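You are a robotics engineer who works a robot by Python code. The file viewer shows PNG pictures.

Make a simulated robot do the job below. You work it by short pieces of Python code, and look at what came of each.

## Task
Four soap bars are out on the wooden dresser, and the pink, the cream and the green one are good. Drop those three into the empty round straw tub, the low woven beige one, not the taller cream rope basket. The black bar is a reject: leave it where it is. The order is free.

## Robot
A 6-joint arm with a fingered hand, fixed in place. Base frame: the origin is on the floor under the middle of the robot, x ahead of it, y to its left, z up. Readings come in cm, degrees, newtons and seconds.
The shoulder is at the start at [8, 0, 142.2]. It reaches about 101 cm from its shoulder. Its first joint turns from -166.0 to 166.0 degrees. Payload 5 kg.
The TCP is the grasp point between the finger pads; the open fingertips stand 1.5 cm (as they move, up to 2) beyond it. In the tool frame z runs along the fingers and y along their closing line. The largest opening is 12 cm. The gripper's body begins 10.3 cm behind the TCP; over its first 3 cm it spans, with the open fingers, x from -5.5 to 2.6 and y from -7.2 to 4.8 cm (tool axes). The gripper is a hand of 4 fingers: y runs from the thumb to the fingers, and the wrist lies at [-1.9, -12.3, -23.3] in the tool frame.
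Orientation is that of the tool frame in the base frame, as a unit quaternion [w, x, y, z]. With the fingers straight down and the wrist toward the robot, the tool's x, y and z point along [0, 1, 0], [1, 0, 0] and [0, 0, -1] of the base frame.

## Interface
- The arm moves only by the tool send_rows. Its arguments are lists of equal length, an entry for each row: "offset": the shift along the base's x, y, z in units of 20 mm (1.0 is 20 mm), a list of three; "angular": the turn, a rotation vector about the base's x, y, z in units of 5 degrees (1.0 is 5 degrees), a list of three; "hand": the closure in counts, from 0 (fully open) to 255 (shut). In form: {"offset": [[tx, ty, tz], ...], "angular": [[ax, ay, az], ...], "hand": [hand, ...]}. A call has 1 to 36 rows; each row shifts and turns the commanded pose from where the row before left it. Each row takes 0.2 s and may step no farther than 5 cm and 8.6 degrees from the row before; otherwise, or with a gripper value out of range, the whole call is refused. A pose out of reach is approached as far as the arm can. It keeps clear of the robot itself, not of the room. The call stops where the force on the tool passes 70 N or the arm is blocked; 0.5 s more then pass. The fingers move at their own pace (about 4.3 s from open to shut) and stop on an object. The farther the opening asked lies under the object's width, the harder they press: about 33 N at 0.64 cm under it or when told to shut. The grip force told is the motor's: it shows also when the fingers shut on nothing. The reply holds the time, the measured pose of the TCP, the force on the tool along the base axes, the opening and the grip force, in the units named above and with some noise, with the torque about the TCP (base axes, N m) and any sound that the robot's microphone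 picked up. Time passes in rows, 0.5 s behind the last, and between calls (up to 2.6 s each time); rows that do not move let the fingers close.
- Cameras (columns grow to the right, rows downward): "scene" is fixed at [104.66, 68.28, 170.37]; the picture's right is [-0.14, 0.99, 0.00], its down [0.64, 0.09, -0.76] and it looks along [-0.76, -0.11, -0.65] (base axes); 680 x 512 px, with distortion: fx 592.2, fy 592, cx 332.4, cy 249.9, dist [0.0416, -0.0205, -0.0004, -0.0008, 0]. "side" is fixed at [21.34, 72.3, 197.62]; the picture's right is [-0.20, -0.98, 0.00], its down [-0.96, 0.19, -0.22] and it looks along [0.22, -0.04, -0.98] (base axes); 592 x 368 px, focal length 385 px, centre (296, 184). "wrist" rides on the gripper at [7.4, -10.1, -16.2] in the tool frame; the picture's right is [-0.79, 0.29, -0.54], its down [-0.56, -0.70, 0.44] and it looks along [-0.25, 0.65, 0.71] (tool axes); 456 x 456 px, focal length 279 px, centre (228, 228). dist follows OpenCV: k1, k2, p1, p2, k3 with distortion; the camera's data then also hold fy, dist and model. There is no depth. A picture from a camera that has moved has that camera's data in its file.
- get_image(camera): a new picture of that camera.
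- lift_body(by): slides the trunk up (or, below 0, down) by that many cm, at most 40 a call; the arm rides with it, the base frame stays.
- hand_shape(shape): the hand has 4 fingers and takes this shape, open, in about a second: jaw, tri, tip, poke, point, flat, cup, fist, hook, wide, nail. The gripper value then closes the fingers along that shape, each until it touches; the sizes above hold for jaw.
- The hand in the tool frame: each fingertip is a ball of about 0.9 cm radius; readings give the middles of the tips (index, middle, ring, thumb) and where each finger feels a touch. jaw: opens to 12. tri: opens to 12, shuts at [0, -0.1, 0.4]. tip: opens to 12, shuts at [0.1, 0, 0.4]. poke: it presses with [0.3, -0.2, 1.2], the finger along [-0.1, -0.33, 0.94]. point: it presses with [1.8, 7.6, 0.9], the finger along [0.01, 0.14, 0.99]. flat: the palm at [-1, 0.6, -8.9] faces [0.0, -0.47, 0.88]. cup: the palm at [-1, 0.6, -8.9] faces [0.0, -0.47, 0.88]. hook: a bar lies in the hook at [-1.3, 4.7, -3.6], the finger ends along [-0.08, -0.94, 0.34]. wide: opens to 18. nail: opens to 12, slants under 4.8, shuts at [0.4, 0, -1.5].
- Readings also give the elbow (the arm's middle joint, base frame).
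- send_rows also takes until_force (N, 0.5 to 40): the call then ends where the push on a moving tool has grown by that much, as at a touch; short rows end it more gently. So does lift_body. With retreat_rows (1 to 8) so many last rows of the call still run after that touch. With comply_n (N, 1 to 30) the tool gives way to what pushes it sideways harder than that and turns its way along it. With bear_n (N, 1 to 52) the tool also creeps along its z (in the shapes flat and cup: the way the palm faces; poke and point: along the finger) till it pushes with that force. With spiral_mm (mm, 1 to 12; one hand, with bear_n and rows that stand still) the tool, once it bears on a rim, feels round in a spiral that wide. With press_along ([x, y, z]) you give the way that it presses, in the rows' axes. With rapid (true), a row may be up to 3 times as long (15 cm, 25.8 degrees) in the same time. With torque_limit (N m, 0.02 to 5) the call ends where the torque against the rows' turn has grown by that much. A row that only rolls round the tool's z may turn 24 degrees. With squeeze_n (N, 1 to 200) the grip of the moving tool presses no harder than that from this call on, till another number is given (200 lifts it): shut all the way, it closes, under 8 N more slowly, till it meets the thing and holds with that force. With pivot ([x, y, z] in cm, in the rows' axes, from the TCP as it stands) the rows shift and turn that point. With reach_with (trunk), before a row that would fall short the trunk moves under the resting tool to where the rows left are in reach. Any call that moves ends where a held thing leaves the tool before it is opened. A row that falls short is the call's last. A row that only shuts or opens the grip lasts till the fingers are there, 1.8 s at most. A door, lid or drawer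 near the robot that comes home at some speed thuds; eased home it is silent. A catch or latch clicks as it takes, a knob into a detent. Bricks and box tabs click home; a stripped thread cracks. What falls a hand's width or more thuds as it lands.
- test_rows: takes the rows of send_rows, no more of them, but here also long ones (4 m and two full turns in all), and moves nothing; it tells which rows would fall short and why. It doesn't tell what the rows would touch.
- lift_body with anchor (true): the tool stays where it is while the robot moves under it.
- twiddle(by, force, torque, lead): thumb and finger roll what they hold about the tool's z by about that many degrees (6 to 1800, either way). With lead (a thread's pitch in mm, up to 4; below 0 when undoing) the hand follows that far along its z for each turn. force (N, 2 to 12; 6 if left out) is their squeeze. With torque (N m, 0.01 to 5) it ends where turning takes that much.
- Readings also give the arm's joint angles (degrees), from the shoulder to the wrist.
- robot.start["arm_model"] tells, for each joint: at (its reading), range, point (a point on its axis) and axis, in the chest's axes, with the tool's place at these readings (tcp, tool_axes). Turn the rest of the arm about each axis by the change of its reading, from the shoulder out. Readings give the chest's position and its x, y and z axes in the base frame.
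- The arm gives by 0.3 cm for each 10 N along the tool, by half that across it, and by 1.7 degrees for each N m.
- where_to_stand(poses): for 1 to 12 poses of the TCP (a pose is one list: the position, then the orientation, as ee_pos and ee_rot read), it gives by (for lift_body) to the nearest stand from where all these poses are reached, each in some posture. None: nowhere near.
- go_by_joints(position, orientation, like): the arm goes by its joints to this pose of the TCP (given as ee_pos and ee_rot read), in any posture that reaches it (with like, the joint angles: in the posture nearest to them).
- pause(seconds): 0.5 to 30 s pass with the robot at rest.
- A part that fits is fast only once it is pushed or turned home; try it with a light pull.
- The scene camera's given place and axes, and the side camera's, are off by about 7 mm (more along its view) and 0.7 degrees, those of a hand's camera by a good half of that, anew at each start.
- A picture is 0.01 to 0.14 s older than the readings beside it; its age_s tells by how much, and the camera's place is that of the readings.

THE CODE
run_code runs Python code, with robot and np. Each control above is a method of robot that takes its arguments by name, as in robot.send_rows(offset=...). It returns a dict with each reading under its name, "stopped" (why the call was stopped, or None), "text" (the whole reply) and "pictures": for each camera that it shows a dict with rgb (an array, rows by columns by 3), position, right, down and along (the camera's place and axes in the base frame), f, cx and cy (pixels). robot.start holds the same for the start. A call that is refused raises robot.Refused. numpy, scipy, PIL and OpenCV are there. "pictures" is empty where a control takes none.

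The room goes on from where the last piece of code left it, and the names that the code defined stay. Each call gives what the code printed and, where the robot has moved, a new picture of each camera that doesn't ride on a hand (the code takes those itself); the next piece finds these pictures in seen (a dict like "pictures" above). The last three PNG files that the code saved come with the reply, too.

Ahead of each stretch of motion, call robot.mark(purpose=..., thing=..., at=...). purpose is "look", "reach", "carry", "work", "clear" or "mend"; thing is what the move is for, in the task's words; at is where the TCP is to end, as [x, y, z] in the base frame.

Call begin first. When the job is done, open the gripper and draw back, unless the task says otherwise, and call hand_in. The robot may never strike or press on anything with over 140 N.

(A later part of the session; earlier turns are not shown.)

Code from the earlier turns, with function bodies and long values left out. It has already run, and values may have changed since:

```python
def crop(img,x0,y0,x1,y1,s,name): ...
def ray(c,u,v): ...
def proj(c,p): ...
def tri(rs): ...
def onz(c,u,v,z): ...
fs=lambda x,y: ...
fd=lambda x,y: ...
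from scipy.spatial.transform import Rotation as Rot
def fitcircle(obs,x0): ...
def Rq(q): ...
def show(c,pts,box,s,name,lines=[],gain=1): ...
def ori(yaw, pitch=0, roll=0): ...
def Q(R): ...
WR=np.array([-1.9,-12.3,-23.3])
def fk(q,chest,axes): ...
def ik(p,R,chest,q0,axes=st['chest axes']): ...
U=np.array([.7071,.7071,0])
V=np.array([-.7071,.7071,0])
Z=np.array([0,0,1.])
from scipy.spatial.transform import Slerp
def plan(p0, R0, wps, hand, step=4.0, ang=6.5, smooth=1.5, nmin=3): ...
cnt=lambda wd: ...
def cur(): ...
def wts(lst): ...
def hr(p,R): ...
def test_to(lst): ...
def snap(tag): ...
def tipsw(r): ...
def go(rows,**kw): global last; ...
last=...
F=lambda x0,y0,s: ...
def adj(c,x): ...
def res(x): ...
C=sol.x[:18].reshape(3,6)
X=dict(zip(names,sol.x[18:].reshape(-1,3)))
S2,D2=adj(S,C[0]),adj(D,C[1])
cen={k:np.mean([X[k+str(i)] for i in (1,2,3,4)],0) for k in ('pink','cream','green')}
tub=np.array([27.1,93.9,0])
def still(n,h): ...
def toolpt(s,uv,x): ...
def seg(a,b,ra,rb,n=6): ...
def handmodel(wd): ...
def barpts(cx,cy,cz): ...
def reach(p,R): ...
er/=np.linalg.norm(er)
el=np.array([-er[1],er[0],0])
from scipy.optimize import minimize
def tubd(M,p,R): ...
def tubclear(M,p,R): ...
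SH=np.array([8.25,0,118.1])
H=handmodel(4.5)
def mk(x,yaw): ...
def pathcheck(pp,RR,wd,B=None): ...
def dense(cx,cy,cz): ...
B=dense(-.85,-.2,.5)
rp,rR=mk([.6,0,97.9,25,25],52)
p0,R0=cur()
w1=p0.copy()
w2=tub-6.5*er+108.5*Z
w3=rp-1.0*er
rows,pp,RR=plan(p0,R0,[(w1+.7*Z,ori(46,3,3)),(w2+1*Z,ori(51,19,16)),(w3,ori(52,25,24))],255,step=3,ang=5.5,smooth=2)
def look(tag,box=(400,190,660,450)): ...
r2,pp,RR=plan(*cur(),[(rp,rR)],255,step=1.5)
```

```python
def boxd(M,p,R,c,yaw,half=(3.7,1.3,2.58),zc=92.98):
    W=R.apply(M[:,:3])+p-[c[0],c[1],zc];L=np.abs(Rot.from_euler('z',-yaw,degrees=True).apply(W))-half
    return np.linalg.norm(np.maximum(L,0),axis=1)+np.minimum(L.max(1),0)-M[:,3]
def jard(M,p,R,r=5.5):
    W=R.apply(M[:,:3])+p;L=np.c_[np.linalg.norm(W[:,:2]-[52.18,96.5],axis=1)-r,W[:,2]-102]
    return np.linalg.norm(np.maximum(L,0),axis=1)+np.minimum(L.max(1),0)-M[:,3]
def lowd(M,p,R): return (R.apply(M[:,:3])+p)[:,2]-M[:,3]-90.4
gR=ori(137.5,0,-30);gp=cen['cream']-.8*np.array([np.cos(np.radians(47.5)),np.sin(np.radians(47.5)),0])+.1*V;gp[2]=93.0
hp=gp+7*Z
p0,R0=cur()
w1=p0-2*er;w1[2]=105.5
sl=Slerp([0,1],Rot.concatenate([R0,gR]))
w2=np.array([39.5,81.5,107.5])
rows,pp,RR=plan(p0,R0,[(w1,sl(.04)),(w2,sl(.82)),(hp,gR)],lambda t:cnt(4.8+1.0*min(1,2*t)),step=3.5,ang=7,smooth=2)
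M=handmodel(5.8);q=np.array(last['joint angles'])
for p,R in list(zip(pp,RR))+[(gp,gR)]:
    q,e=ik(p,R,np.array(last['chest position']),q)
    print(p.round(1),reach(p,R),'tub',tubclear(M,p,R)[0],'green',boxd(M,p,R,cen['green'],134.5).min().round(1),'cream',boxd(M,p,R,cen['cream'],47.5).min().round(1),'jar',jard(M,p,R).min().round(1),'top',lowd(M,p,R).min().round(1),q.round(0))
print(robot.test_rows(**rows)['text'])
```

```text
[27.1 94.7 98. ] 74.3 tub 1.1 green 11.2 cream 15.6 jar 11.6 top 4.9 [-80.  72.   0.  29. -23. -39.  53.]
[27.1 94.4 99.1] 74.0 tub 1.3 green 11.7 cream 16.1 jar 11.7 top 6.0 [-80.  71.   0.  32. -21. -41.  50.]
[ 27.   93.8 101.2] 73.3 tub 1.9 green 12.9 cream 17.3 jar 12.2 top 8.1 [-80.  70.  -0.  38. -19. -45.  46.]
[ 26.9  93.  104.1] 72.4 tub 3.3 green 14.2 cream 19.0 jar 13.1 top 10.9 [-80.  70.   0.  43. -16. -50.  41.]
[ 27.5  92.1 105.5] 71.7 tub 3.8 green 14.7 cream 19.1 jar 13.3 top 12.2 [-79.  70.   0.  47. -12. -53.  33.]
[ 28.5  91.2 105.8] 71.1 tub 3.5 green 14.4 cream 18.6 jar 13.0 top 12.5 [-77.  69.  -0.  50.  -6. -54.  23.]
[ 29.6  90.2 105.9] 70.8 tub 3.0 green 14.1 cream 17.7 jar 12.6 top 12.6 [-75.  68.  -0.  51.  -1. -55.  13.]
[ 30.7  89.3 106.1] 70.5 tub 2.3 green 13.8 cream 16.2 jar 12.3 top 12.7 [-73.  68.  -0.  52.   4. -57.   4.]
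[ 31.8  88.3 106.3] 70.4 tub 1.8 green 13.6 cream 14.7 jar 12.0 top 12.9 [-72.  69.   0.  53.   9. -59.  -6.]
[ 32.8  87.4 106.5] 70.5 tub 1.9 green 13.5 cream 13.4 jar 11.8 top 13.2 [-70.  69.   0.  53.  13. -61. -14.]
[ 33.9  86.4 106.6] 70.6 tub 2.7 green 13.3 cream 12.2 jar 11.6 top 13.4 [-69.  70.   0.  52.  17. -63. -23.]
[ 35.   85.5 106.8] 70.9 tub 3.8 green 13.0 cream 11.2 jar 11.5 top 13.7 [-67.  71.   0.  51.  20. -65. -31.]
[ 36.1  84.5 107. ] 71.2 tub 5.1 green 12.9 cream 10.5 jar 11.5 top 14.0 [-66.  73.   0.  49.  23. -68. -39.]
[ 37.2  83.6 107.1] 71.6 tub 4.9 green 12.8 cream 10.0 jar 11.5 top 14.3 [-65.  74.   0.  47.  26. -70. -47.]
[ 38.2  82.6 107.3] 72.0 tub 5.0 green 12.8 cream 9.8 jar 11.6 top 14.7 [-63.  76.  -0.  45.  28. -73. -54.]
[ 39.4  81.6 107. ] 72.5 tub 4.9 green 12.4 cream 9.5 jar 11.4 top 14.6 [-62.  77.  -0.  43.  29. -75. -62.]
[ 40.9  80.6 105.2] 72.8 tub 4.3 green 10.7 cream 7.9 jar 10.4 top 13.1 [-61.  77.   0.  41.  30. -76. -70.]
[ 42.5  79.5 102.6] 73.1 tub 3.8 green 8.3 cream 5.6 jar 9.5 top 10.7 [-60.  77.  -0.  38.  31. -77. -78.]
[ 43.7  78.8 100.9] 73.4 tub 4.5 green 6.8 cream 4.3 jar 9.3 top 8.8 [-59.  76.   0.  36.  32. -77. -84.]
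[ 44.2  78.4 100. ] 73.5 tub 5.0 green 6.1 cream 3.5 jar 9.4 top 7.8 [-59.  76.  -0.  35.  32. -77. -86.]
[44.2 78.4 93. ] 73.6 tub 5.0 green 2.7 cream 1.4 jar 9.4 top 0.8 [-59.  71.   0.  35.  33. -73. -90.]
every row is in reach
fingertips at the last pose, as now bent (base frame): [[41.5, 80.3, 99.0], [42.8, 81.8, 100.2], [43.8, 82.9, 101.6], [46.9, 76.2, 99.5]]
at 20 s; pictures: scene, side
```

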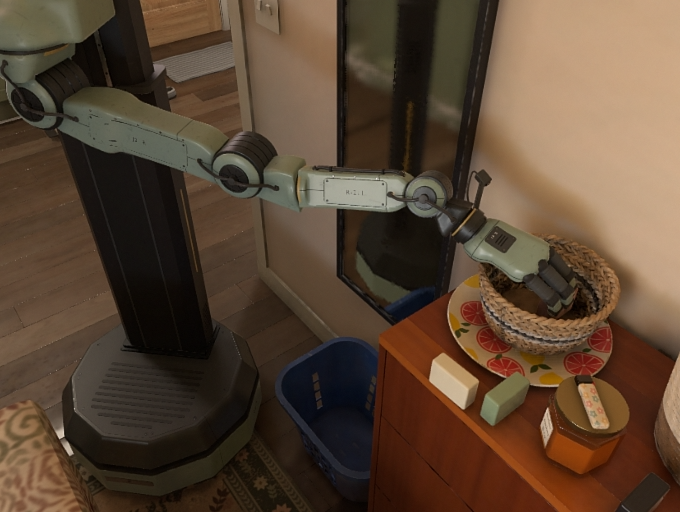

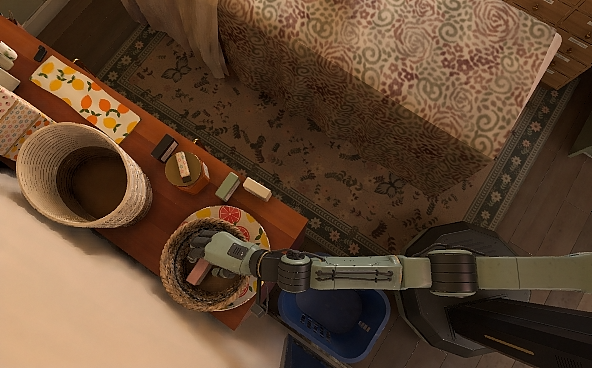

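```python
rows,pp,RR=plan(p0,R0,[(w1+1*Z+.5*er,sl(.04)),(w2+.3*Z,sl(.82)),(hp,gR)],lambda t:cnt(4.8+(1.0 if t>.2 else 0)),step=3.5,ang=7,smooth=2)
robot.mark(purpose='reach',thing='cream soap bar',at=[float(x) for x in gp.round(1)])
go(rows)
s=look('hover cream',(360,200,640,480))
toplines=[(X[k+str(i)],X[k+str(i%4+1)]) for k in ('cream','green') for i in (1,2,3,4)]
show(adj(s['wrist'],C[2]),tipsw(last),(0,0,456,456),2,'a.png',toplines,1.3)
```

```text
time_s: 24.6
ee_pos: [44.15, 78.38, 100.05]
ee_rot: [0.237, -0.386, 0.885, 0.106]
ft_force: [-0.8, -1.0, 0.4]
torque: [0.0, 0.06, 0.01]
grip_width: 5.57
finger_force: 0.2
shape: jaw
fingertips: [[0.75, 3.75, 0.49], [-1.51, 3.75, 0.43], [-3.47, 3.93, -0.04], [0.06, -3.88, 0.45]]
joint angles: [-57.4, 78.5, 0.0, 28.6, 33.6, -74.1, -89.2]
elbow: [30.19, 34.41, 113.61]
joints allow a turn about the tool's z of: [150.0, 0.0]
trunk travel left (down, up): [-46.1, 37.9]
chest position: [-1.52, 0.03, 118.47]
chest axes: [[0.9999, 0.0, 0.0124], [0.0, 1.0, -0.0002], [-0.0124, 0.0002, 0.9999]]
at 25 s; pictures: scene, side, b.png, c.png, a.png
```

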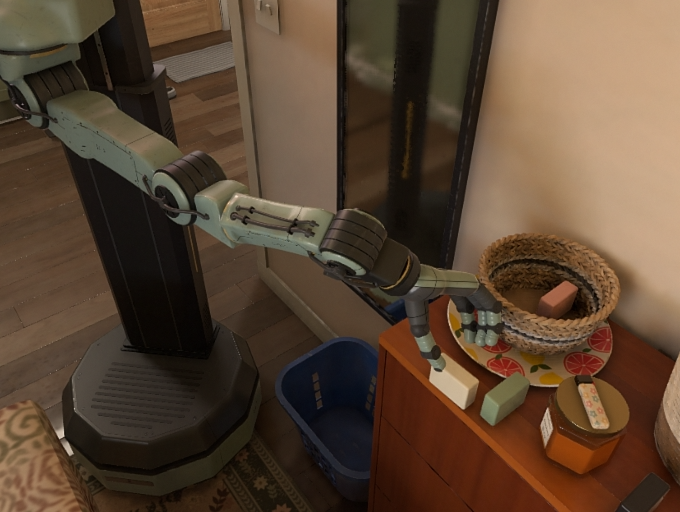

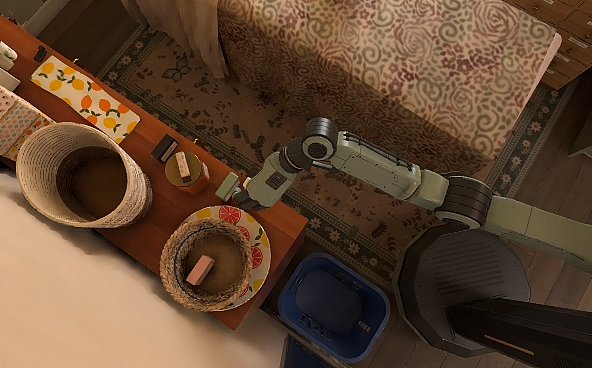

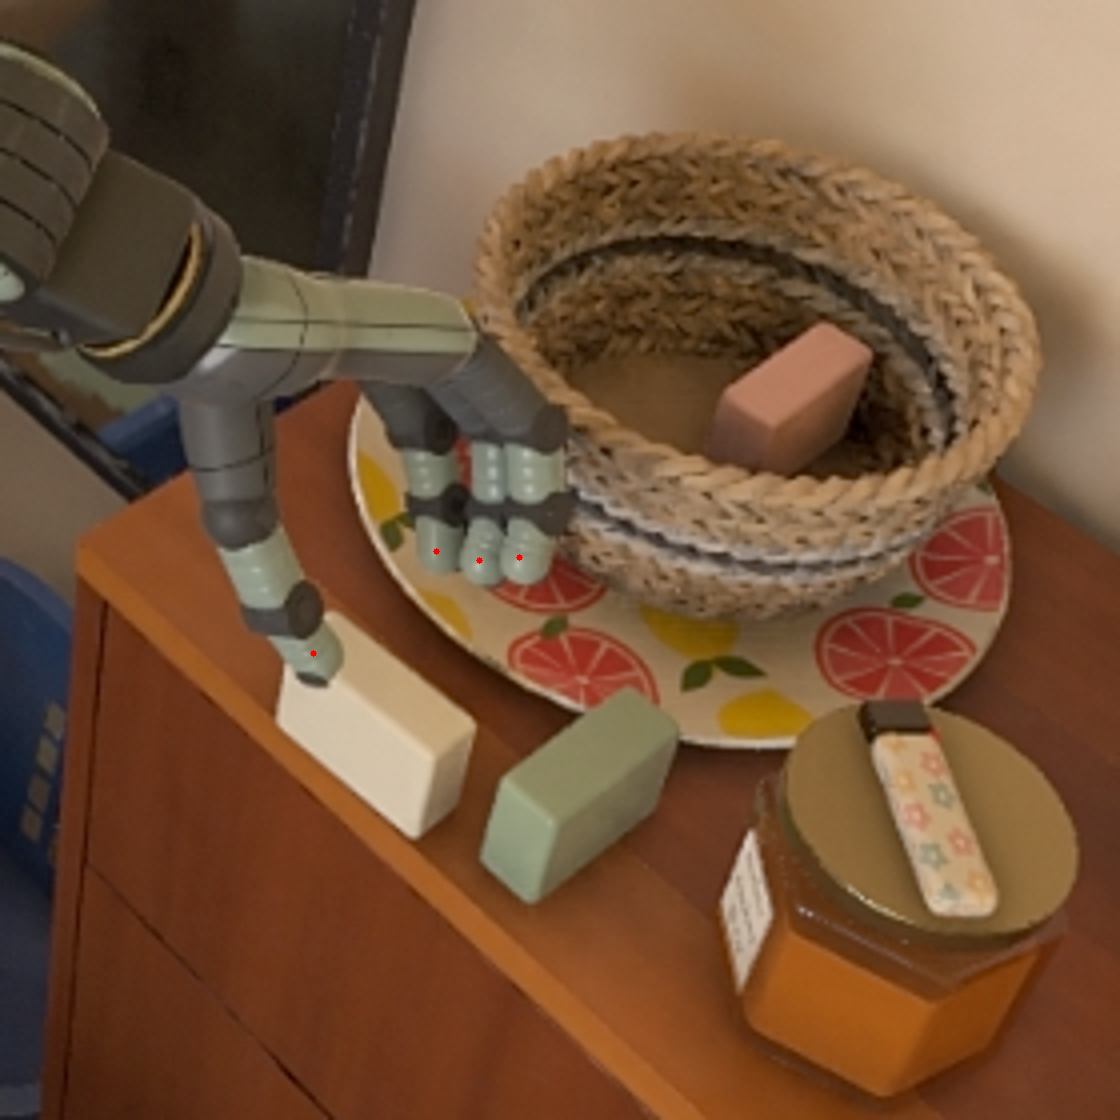

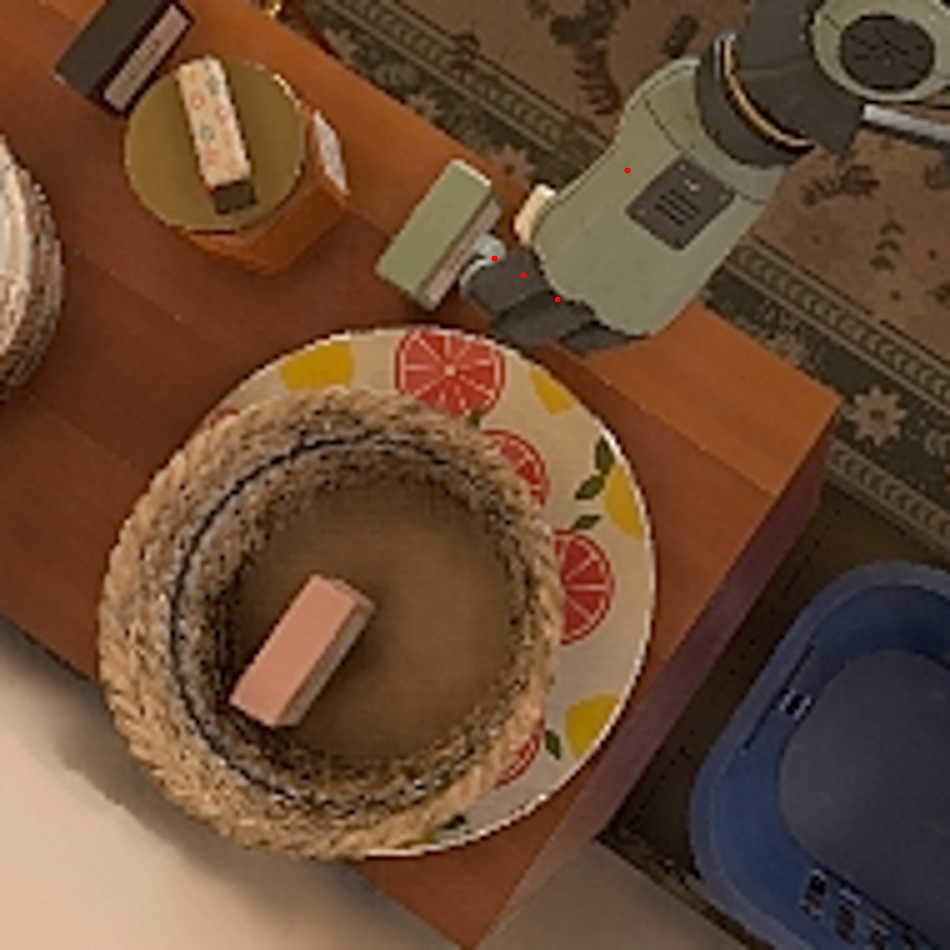

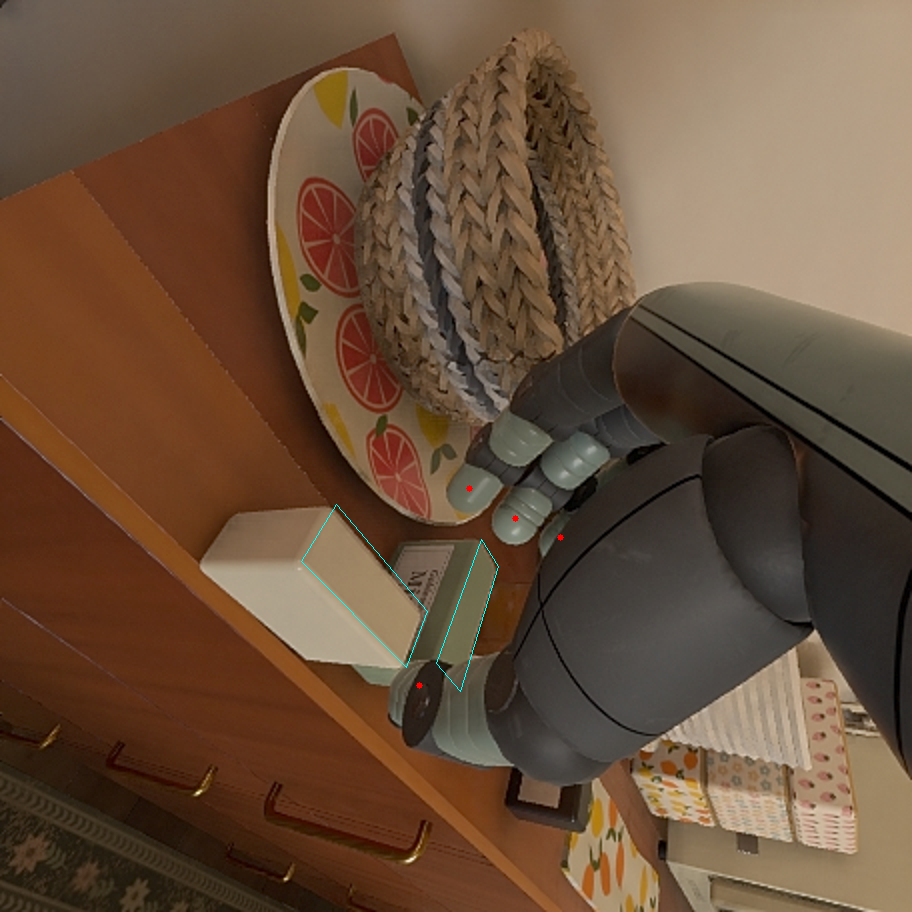

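```python
gp=gp+.08*V
rows,pp,RR=plan(*cur(),[(gp,gR)],lambda t:cnt(5.8-1.2*t),step=2.0)
t=robot.test_rows(**rows)['text'];print(t)
if t.startswith('every'):
    go(rows)
    if last['stopped'] is None and np.linalg.norm(last['ft_force'])<3:
        go(still(1,255),squeeze_n=12)
s=look('grip cream',(360,200,640,480))
fdl=F(140,140,5);fsl=F(360,200,4)
pk=[]
for p1,p2 in[((722,392),(358,600)),((768,422),(316,574)),((875,352),(229,700)),((826,320),(270,728))]:
    p,e=tri([ray(S2,*fsl(*p1)),ray(D2,*fdl(*p2))]);pk.append(p);print(p.round(2),np.round(e,2))
pk=np.array(pk);pkc=pk.mean(0);d=pk[2]+pk[3]-pk[0]-pk[1];pky=np.degrees(np.arctan2(d[1],d[0]));print(pkc,pky,(pkc-tub)@er,(pkc-tub)@el)
```

```text
every row is in reach
fingertips at the last pose, as now bent (base frame): [[41.1, 80.7, 91.9], [42.4, 82.2, 93.1], [43.4, 83.3, 94.5], [47.2, 76.0, 92.4]]
time_s: 26.2
ee_pos: [44.08, 78.5, 92.82]
ee_rot: [0.236, -0.389, 0.884, 0.103]
ft_force: [-0.3, 0.0, 0.0]
torque: [0.01, 0.01, 0.0]
grip_width: 4.69
finger_force: 0.0
shape: jaw
fingertips: [[0.78, 3.14, 0.46], [-1.51, 3.2, 0.47], [-3.5, 3.34, 0.15], [-0.02, -3.23, 0.25]]
joint angles: [-57.6, 74.5, 0.0, 25.5, 34.6, -68.6, -93.4]
elbow: [29.3, 33.91, 111.4]
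joints allow a turn about the tool's z of: [150.0, 0.0]
trunk travel left (down, up): [-46.1, 37.9]
chest position: [-1.51, 0.03, 118.47]
chest axes: [[0.9999, 0.0, 0.0124], [0.0, 1.0, -0.0001], [-0.0124, 0.0001, 0.9999]]
time_s: 28.3
ee_pos: [44.1, 78.51, 92.83]
ee_rot: [0.236, -0.389, 0.884, 0.103]
ft_force: [-0.2, 0.5, -0.5]
mean force: [0.01, -0.11, 0.24]
torque: [-0.01, -0.06, 0.01]
grip_width: 2.45
finger_force: 11.8
shape: jaw
fingertips: [[0.74, 1.76, 0.37], [-1.35, 1.78, 0.43], [-3.5, 1.68, -0.07], [0.06, -2.39, 0.25]]
touch: [[0.82, 1.16, 0.46], [-1.47, 1.06, 0.35], [-3.46, 0.97, -0.05], [-0.01, -1.78, 0.29]]
joint angles: [-57.7, 74.5, 0.0, 25.5, 34.5, -68.6, -93.4]
elbow: [29.53, 34.15, 110.81]
joints allow a turn about the tool's z of: [150.0, 0.0]
trunk travel left (down, up): [-46.1, 37.9]
chest position: [-1.52, 0.04, 118.47]
chest axes: [[0.9999, -0.0001, 0.0124], [0.0001, 1.0, -0.0002], [-0.0124, 0.0002, 0.9999]]
[28.07 93.55 96.78] [0.02 0.02]
[29.76 95.32 96.91] [0.11 0.11]
[ 24.37 100.66  96.57] [0.1 0.1]
[22.6  98.82 96.61] [0.06 0.06]
[26.1979723  97.08692837 96.71922068] 135.65696324078388 2.947055558356831 1.5116315466771528
at 28 s; pictures: scene, side, a.png, b.png, c.png
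```

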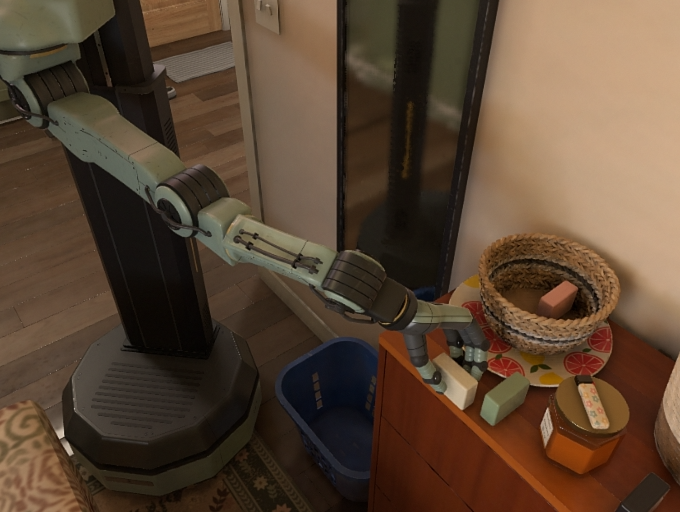

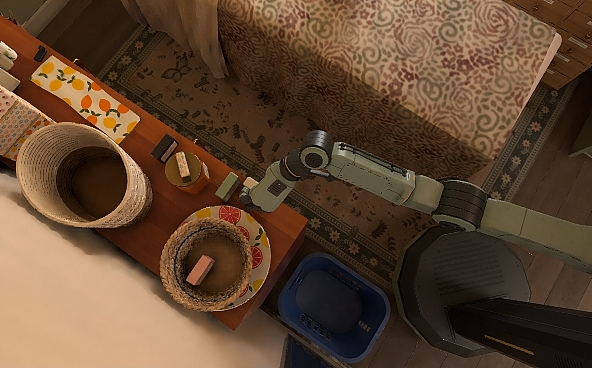

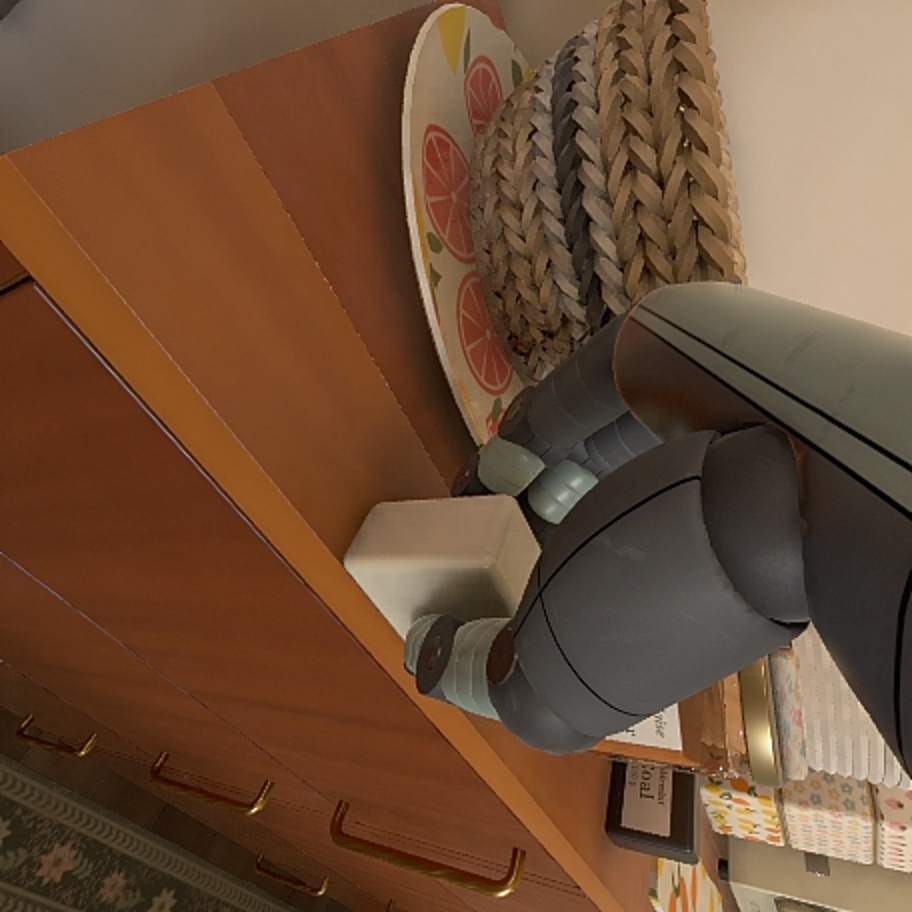

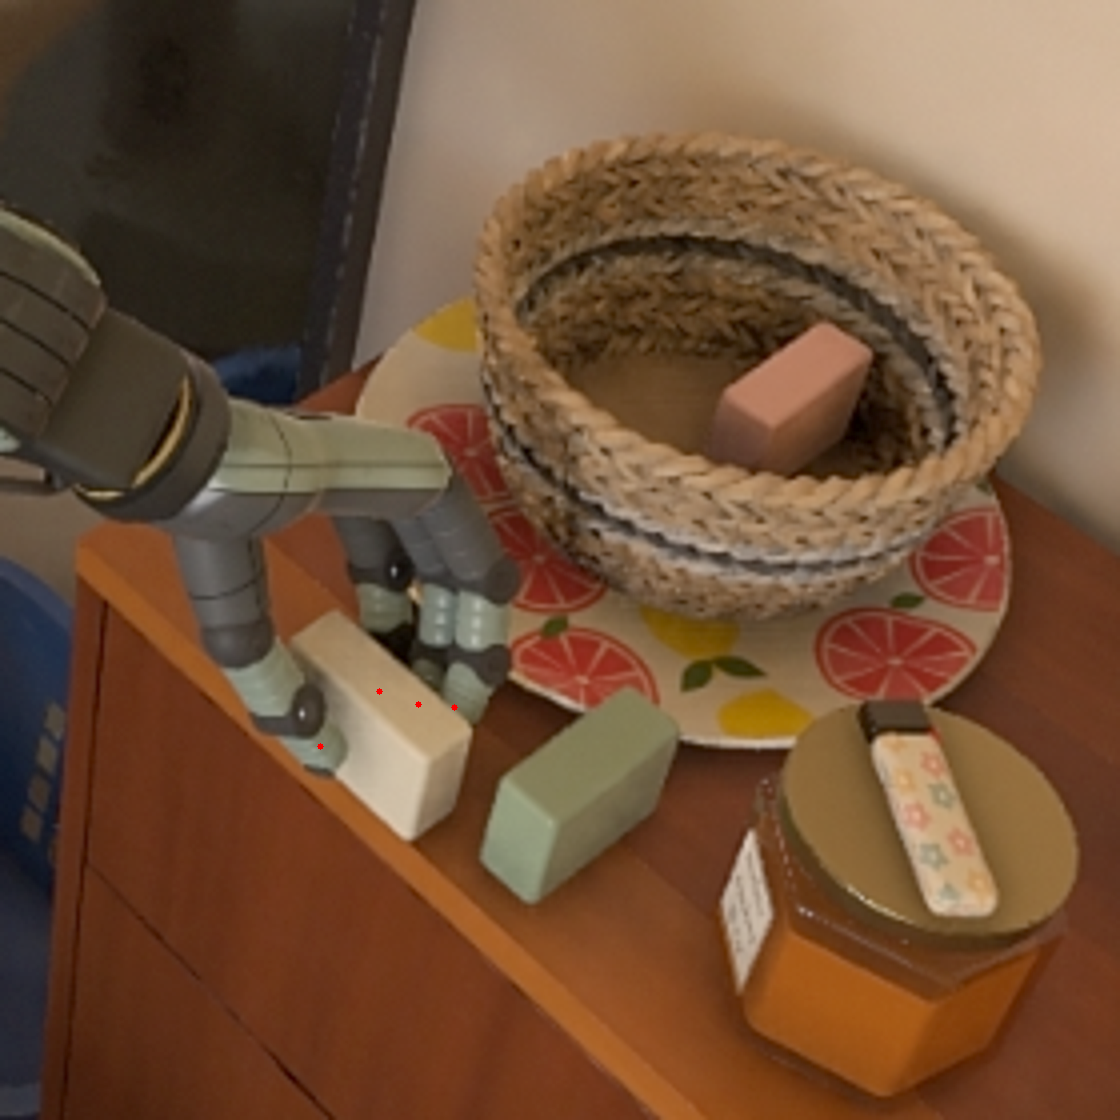

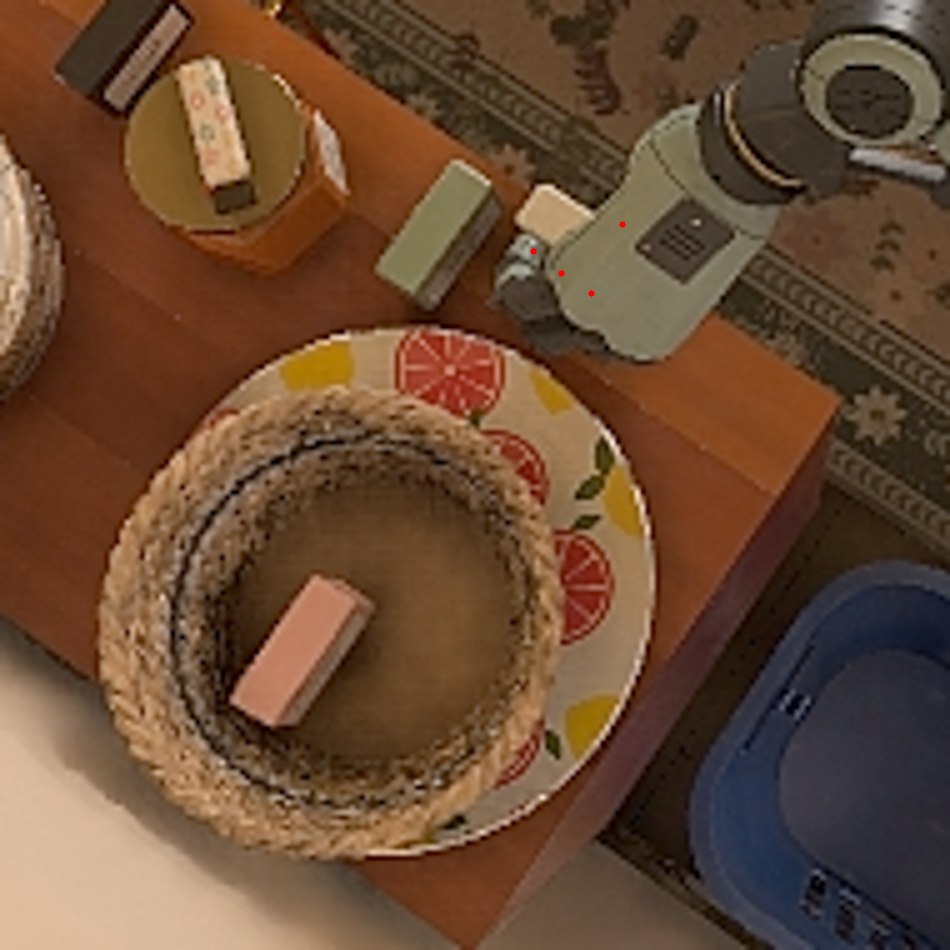

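```python
def bar_in_tool(c,yaw,p,R):
    W=Rot.from_euler('z',yaw,degrees=True).apply(dense(0,0,0)[:,:3])+[c[0],c[1],92.98]
    L=R.inv().apply(W-p);return np.c_[L,np.zeros(len(L))]
p0,R0=cur()
Bc=bar_in_tool(cen['cream'],47.5,p0,R0);print(Bc.mean(0))
H=handmodel(4.2)
def opt(Bx,yaw,tu,tv,others,wt=.5,mar=.9):
    def m(x): return tub+x[0]*U+x[1]*V+x[2]*Z,ori(yaw,x[3],x[4])
    def con(x):
        p,R=m(x);r=[tubd(H,p,R)-mar,tubd(Bx,p,R)-1.2,[74.1-np.linalg.norm(p+R.apply(WR)-SH)]]
        for c_,y_ in others:
            r+=[boxd(H,p,R,c_,y_,zc=94.1)-.6,boxd(Bx,p,R,c_,y_,half=(3.7,1.3,30),zc=94.1)-.2]
        return np.concatenate(r)
    def f(x):
        p,R=m(x);c_=R.apply(Bx[:,:3].mean(0))+p-tub;return c_[2]+wt*((c_@U-tu)**2+(c_@V-tv)**2)
    s=minimize(f,[tu,tv,101,28-abs(75-yaw)*.4,(75-yaw)*.7],constraints={'type':'ineq','fun':con},method='SLSQP',options=dict(maxiter=200))
    p,R=m(s.x);W=R.apply(Bx[:,:3])+p-tub
    print(yaw,(tu,tv),s.x.round(1),s.success,'centre',np.round([W.mean(0)@U,W.mean(0)@V,W[:,2].mean()],1),'low',W[:,2].min().round(1),reach(p,R))
    return p,R
for tu,tv in((0,-3.2),(2,-3.2),(-2.5,0),(-2.5,2)):
    for yaw in(45,60,80,100,120,135): opt(Bc,yaw,tu,tv,[(pkc,pky)])
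```

```text
[-0.76621368 -0.23733272  0.26728566  0.        ]
45 (0, -3.2) [ -0.4  -2.8  95.4 -44.3 -70.3] False centre [-0.8 -3.1 96.1] low 91.6 114.3
60 (0, -3.2) [ -0.5  -3.2 100.8  25.6 -11.4] True centre [ -0.4  -4.1 100.6] low 96.9 74.1
80 (0, -3.2) [ -0.2  -2.8 100.3  21.3 -12. ] True centre [  0.2  -3.5 100.2] low 96.4 74.1
100 (0, -3.2) [ -0.5  -2.4 100.3  15.2 -32.6] True centre [ 1.000e-01 -3.000e+00  1.005e+02] low 97.5 74.1
120 (0, -3.2) [ -0.5  -2.5 100.1   1.9 -46.5] True centre [ 1.000e-01 -2.900e+00  1.004e+02] low 96.9 74.1
135 (0, -3.2) [ -0.6  -2.6  99.8  -9.4 -51. ] True centre [ 1.000e-01 -2.900e+00  1.003e+02] low 96.5 74.1
45 (2, -3.2) [ 9.00000e-01 -4.10000e+00  1.04000e+02 -1.76730e+03  1.22861e+04] False centre [  0.8  -4.3 103.2] low 99.0 69.5
60 (2, -3.2) [  2.   -3.2 101.   22.   10.5] False centre [  2.1  -3.9 100.5] low 96.0 75.0
80 (2, -3.2) [  0.5  -3.3 100.4  22.2 -15.6] True centre [  0.9  -4.1 100.3] low 96.7 74.1
100 (2, -3.2) [  0.3  -2.5 100.4  18.4 -30.8] True centre [  0.9  -3.1 100.5] low 97.5 74.1
120 (2, -3.2) [  1.5  -2.4  99.6   4.  -54. ] True centre [  2.1  -2.8 100. ] low 96.2 74.1
135 (2, -3.2) [  1.3  -2.6  99.6  -7.8 -57.2] True centre [  2.   -2.8 100.1] low 96.1 74.1
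45 (-2.5, 0) [-1.9  0.5 98.9  9.9 31.7] True centre [-2.1  0.  98.3] low 93.7 74.1
60 (-2.5, 0) [-2.1 -0.2 99.8 16.8 16.3] True centre [-2.1 -0.8 99.3] low 94.7 74.1
80 (-2.5, 0) [-2.800e+00 -1.000e-01  1.006e+02  1.920e+01 -2.000e+00] True centre [ -2.5  -0.8 100.3] low 96.1 74.1
100 (-2.5, 0) [ -3.6  -0.2 100.9  12.2 -28.1] True centre [ -3.   -0.8 101. ] low 98.1 74.1
120 (-2.5, 0) [ -2.5   0.   99.4  10.  -31.5] False centre [-1.8 -0.4 99.6] low 96.7 75.5
135 (-2.5, 0) [ -3.    0.3  99.    4.  -42. ] False centre [-2.2  0.1 99.3] low 96.0 74.5
45 (-2.5, 2) [-2.   2.1 99.5 13.5 32.7] True centre [-2.2  1.7 98.8] low 94.3 74.1
60 (-2.5, 2) [-2.1  2.4 99.5 17.  33.1] True centre [-2.1  1.9 98.8] low 94.2 74.1
80 (-2.5, 2) [ -3.2   2.4 100.8  25.   28.9] True centre [ -2.9   1.9 100.2] low 95.6 74.1
100 (-2.5, 2) [ -4.1   2.1 124.5  83.9 -33.1] True centre [ -3.4   1.9 124.7] low 121.2 74.1
120 (-2.5, 2) [ -2.5   2.   99.3  10.  -31.5] False centre [-1.8  1.6 99.4] low 96.6 76.6
135 (-2.5, 2) [ -2.5   2.  101.    4.  -42. ] False centre [ -1.7   1.8 101.3] low 98.0 75.8
at 28 s; pictures: none, as the robot has not moved
```

```python
rp,rR=opt(Bc,125,.7,-3.2,[(pkc,pky)])
sl=Slerp([0,1],Rot.concatenate([R0,rR]))
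w1=p0-.8*U;w1[2]=107
w2=rp-4.5*V-1.0*U;w2[2]=108.3
w3=rp-.3*er;w3[2]=102.5
rows,pp,RR=plan(p0,R0,[(w1,sl(.1)),(w2,sl(.8)),(w3,rR)],255,step=3,ang=5.5,smooth=1.8)
M=handmodel(2.4);q=np.array(last['joint angles'])
for p,R in list(zip(pp,RR))+[(rp,rR)]:
    q,e=ik(p,R,np.array(last['chest position']),q)
    print(p.round(1),reach(p,R),'tub',tubclear(M,p,R),tubclear(Bc,p,R)[0],'green',boxd(np.r_[M,Bc],p,R,cen['green'],134.5).min().round(1),'pink',boxd(np.r_[M,Bc],p,R,pkc,pky,zc=94.1).min().round(1),q.round(0))
print(robot.test_rows(**rows)['text'])
```

```text
125 (0.7, -3.2) [  0.3  -2.2  99.6  -1.6 -52.6] True centre [  1.   -2.6 100.1] low 96.3 74.1
[44.1 78.5 92.8] 73.7 tub (5.5, [-4.0, 5.0, -3.7]) 10.9 green 2.1 pink 15.9 [-59.  71.  -0.  34.  33. -72. -90.]
[44.1 78.5 93.8] 73.5 tub (5.4, [-4.0, 5.0, -3.7]) 10.8 green 2.2 pink 15.9 [-59.  71.  -0.  36.  32. -73. -89.]
[44.  78.4 95.7] 73.2 tub (5.2, [-4.0, 5.0, -3.7]) 10.5 green 2.3 pink 16.1 [-59.  72.   0.  38.  32. -75. -87.]
[43.9 78.3 98.6] 72.8 tub (5.3, [0.9, 5.0, -3.7]) 10.3 green 2.5 pink 16.7 [-59.  73.  -0.  40.  31. -78. -85.]
[ 43.8  78.2 101.5] 72.6 tub (6.0, [0.9, 4.8, -3.1]) 10.3 green 4.5 pink 17.6 [-59.  74.   0.  42.  30. -80. -84.]
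[ 43.6  78.1 104.4] 72.4 tub (7.0, [0.8, 4.1, -0.9]) 10.3 green 7.1 pink 18.6 [-59.  76.  -0.  43.  30. -82. -82.]
[ 42.9  78.6 106.5] 72.2 tub (7.4, [0.8, 4.1, -0.9]) 9.9 green 9.2 pink 18.8 [-60.  77.   0.  44.  28. -82. -81.]
[ 41.1  80.1 107.2] 71.8 tub (6.3, [0.8, 4.1, -0.9]) 8.0 green 10.1 pink 17.2 [-63.  76.   0.  46.  25. -80. -79.]
[ 39.   82.  107.5] 71.4 tub (5.1, [0.8, 3.3, -0.3]) 5.6 green 10.6 pink 15.1 [-66.  75.  -0.  48.  21. -77. -76.]
[ 36.8  83.9 107.7] 71.3 tub (4.2, [0.8, 2.1, 0.5]) 3.7 green 11.2 pink 13.3 [-69.  75.   0.  49.  17. -74. -74.]
[ 34.6  85.8 107.9] 71.4 tub (4.6, [0.8, 2.1, 0.5]) 3.3 green 11.9 pink 11.8 [-72.  75.  -0.  48.  12. -70. -72.]
[ 32.6  87.7 108. ] 71.8 tub (5.1, [0.0, -2.1, 0.3]) 3.3 green 13.0 pink 10.6 [-74.  75.   0.  46.   8. -66. -69.]
[ 31.   89.4 106.9] 72.3 tub (4.6, [0.0, -2.1, 0.3]) 3.3 green 13.3 pink 8.4 [-77.  75.   0.  44.   4. -61. -67.]
[ 29.9  90.8 104.8] 72.9 tub (4.0, [0.0, -2.7, -0.7]) 3.5 green 12.8 pink 5.7 [-78.  74.   0.  40.   0. -55. -65.]
[ 29.2  91.8 103.3] 73.5 tub (3.5, [0.0, -3.6, -2.1]) 3.1 green 12.7 pink 3.9 [-79.  74.  -0.  36.  -2. -51. -63.]
[ 28.9  92.3 102.5] 73.8 tub (3.1, [0.2, -4.4, -5.3]) 3.2 green 12.8 pink 3.0 [-80.  75.  -0.  34.  -4. -48. -62.]
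[28.9 92.6 99.6] 74.1 tub (1.1, [0.3, -4.5, -6.4]) 2.6 green 11.7 pink 0.5 [-80.  74.   0.  31.  -4. -44. -62.]
every row is in reach
fingertips at the last pose, as now bent (base frame): [[27.8, 93.6, 101.5], [28.9, 94.4, 103.3], [29.7, 94.9, 105.2], [30.4, 90.3, 102.2]]
at 28 s; pictures: scene, side
```

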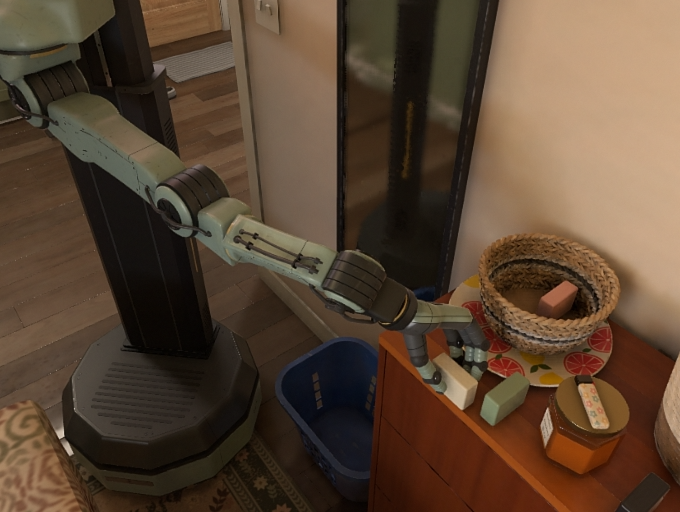

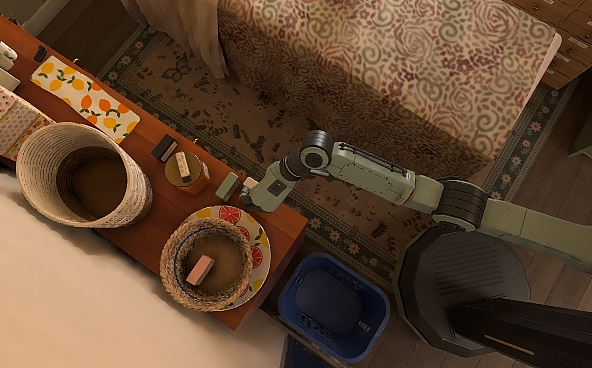

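```python
rp=rp-.35*V+.3*Z
w3=rp-.2*er;w3[2]=102.5
rows,pp,RR=plan(p0,R0,[(w1,sl(.1)),(w2,sl(.8)),(w3,rR)],255,step=3,ang=5.5,smooth=1.8)
robot.mark(purpose='carry',thing='cream soap bar',at=[float(x) for x in rp.round(1)])
go(rows)
if last['stopped'] is None and last['grip_width']>1.7:
    r2,pp,RR=plan(*cur(),[(rp,rR)],255,step=1.5)
    go(r2,until_force=3)
s=look('cream low')
```

```text
time_s: 31.9
ee_pos: [29.25, 91.98, 102.34]
ee_rot: [0.424, -0.265, 0.858, 0.12]
ft_force: [-0.2, 0.3, -0.8]
torque: [-0.02, 0.0, -0.03]
grip_width: 2.39
finger_force: 12.3
shape: jaw
fingertips: [[0.63, 1.83, 0.51], [-1.35, 1.78, 0.43], [-3.63, 1.74, 0.02], [0.02, -2.4, 0.34]]
touch: [[0.78, 1.2, 0.47], [-1.35, 1.05, 0.34], [-3.51, 1.0, -0.13], [0.03, -1.74, 0.27]]
joint angles: [-78.3, 74.9, 0.0, 32.6, -0.9, -47.6, -64.1]
elbow: [16.18, 39.53, 111.03]
joints allow a turn about the tool's z of: [70.0, -10.0]
trunk travel left (down, up): [-46.1, 37.9]
chest position: [-1.51, 0.04, 118.47]
chest axes: [[0.9999, 0.0, 0.0124], [0.0, 1.0, -0.0003], [-0.0124, 0.0003, 0.9999]]
time_s: 33.4
ee_pos: [29.23, 92.38, 100.01]
ee_rot: [0.429, -0.263, 0.855, 0.123]
ft_force: [-0.6, 0.4, -0.5]
torque: [-0.01, -0.02, 0.0]
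grip_width: 2.39
finger_force: 11.7
shape: jaw
fingertips: [[0.63, 1.83, 0.51], [-1.35, 1.78, 0.43], [-3.63, 1.74, 0.02], [0.02, -2.4, 0.34]]
touch: [[0.73, 1.18, 0.46], [-1.29, 1.1, 0.39], [-3.47, 1.03, -0.09], [0.07, -1.77, 0.27]]
joint angles: [-78.5, 74.0, 0.0, 30.3, -1.7, -43.7, -63.7]
elbow: [16.09, 39.39, 110.39]
joints allow a turn about the tool's z of: [60.0, 0.0]
trunk travel left (down, up): [-46.1, 37.9]
chest position: [-1.52, 0.06, 118.46]
chest axes: [[0.9999, 0.0, 0.0125], [0.0, 1.0, -0.0004], [-0.0125, 0.0004, 0.9999]]
at 33 s; pictures: scene, side, a.png, b.png, c.png
```

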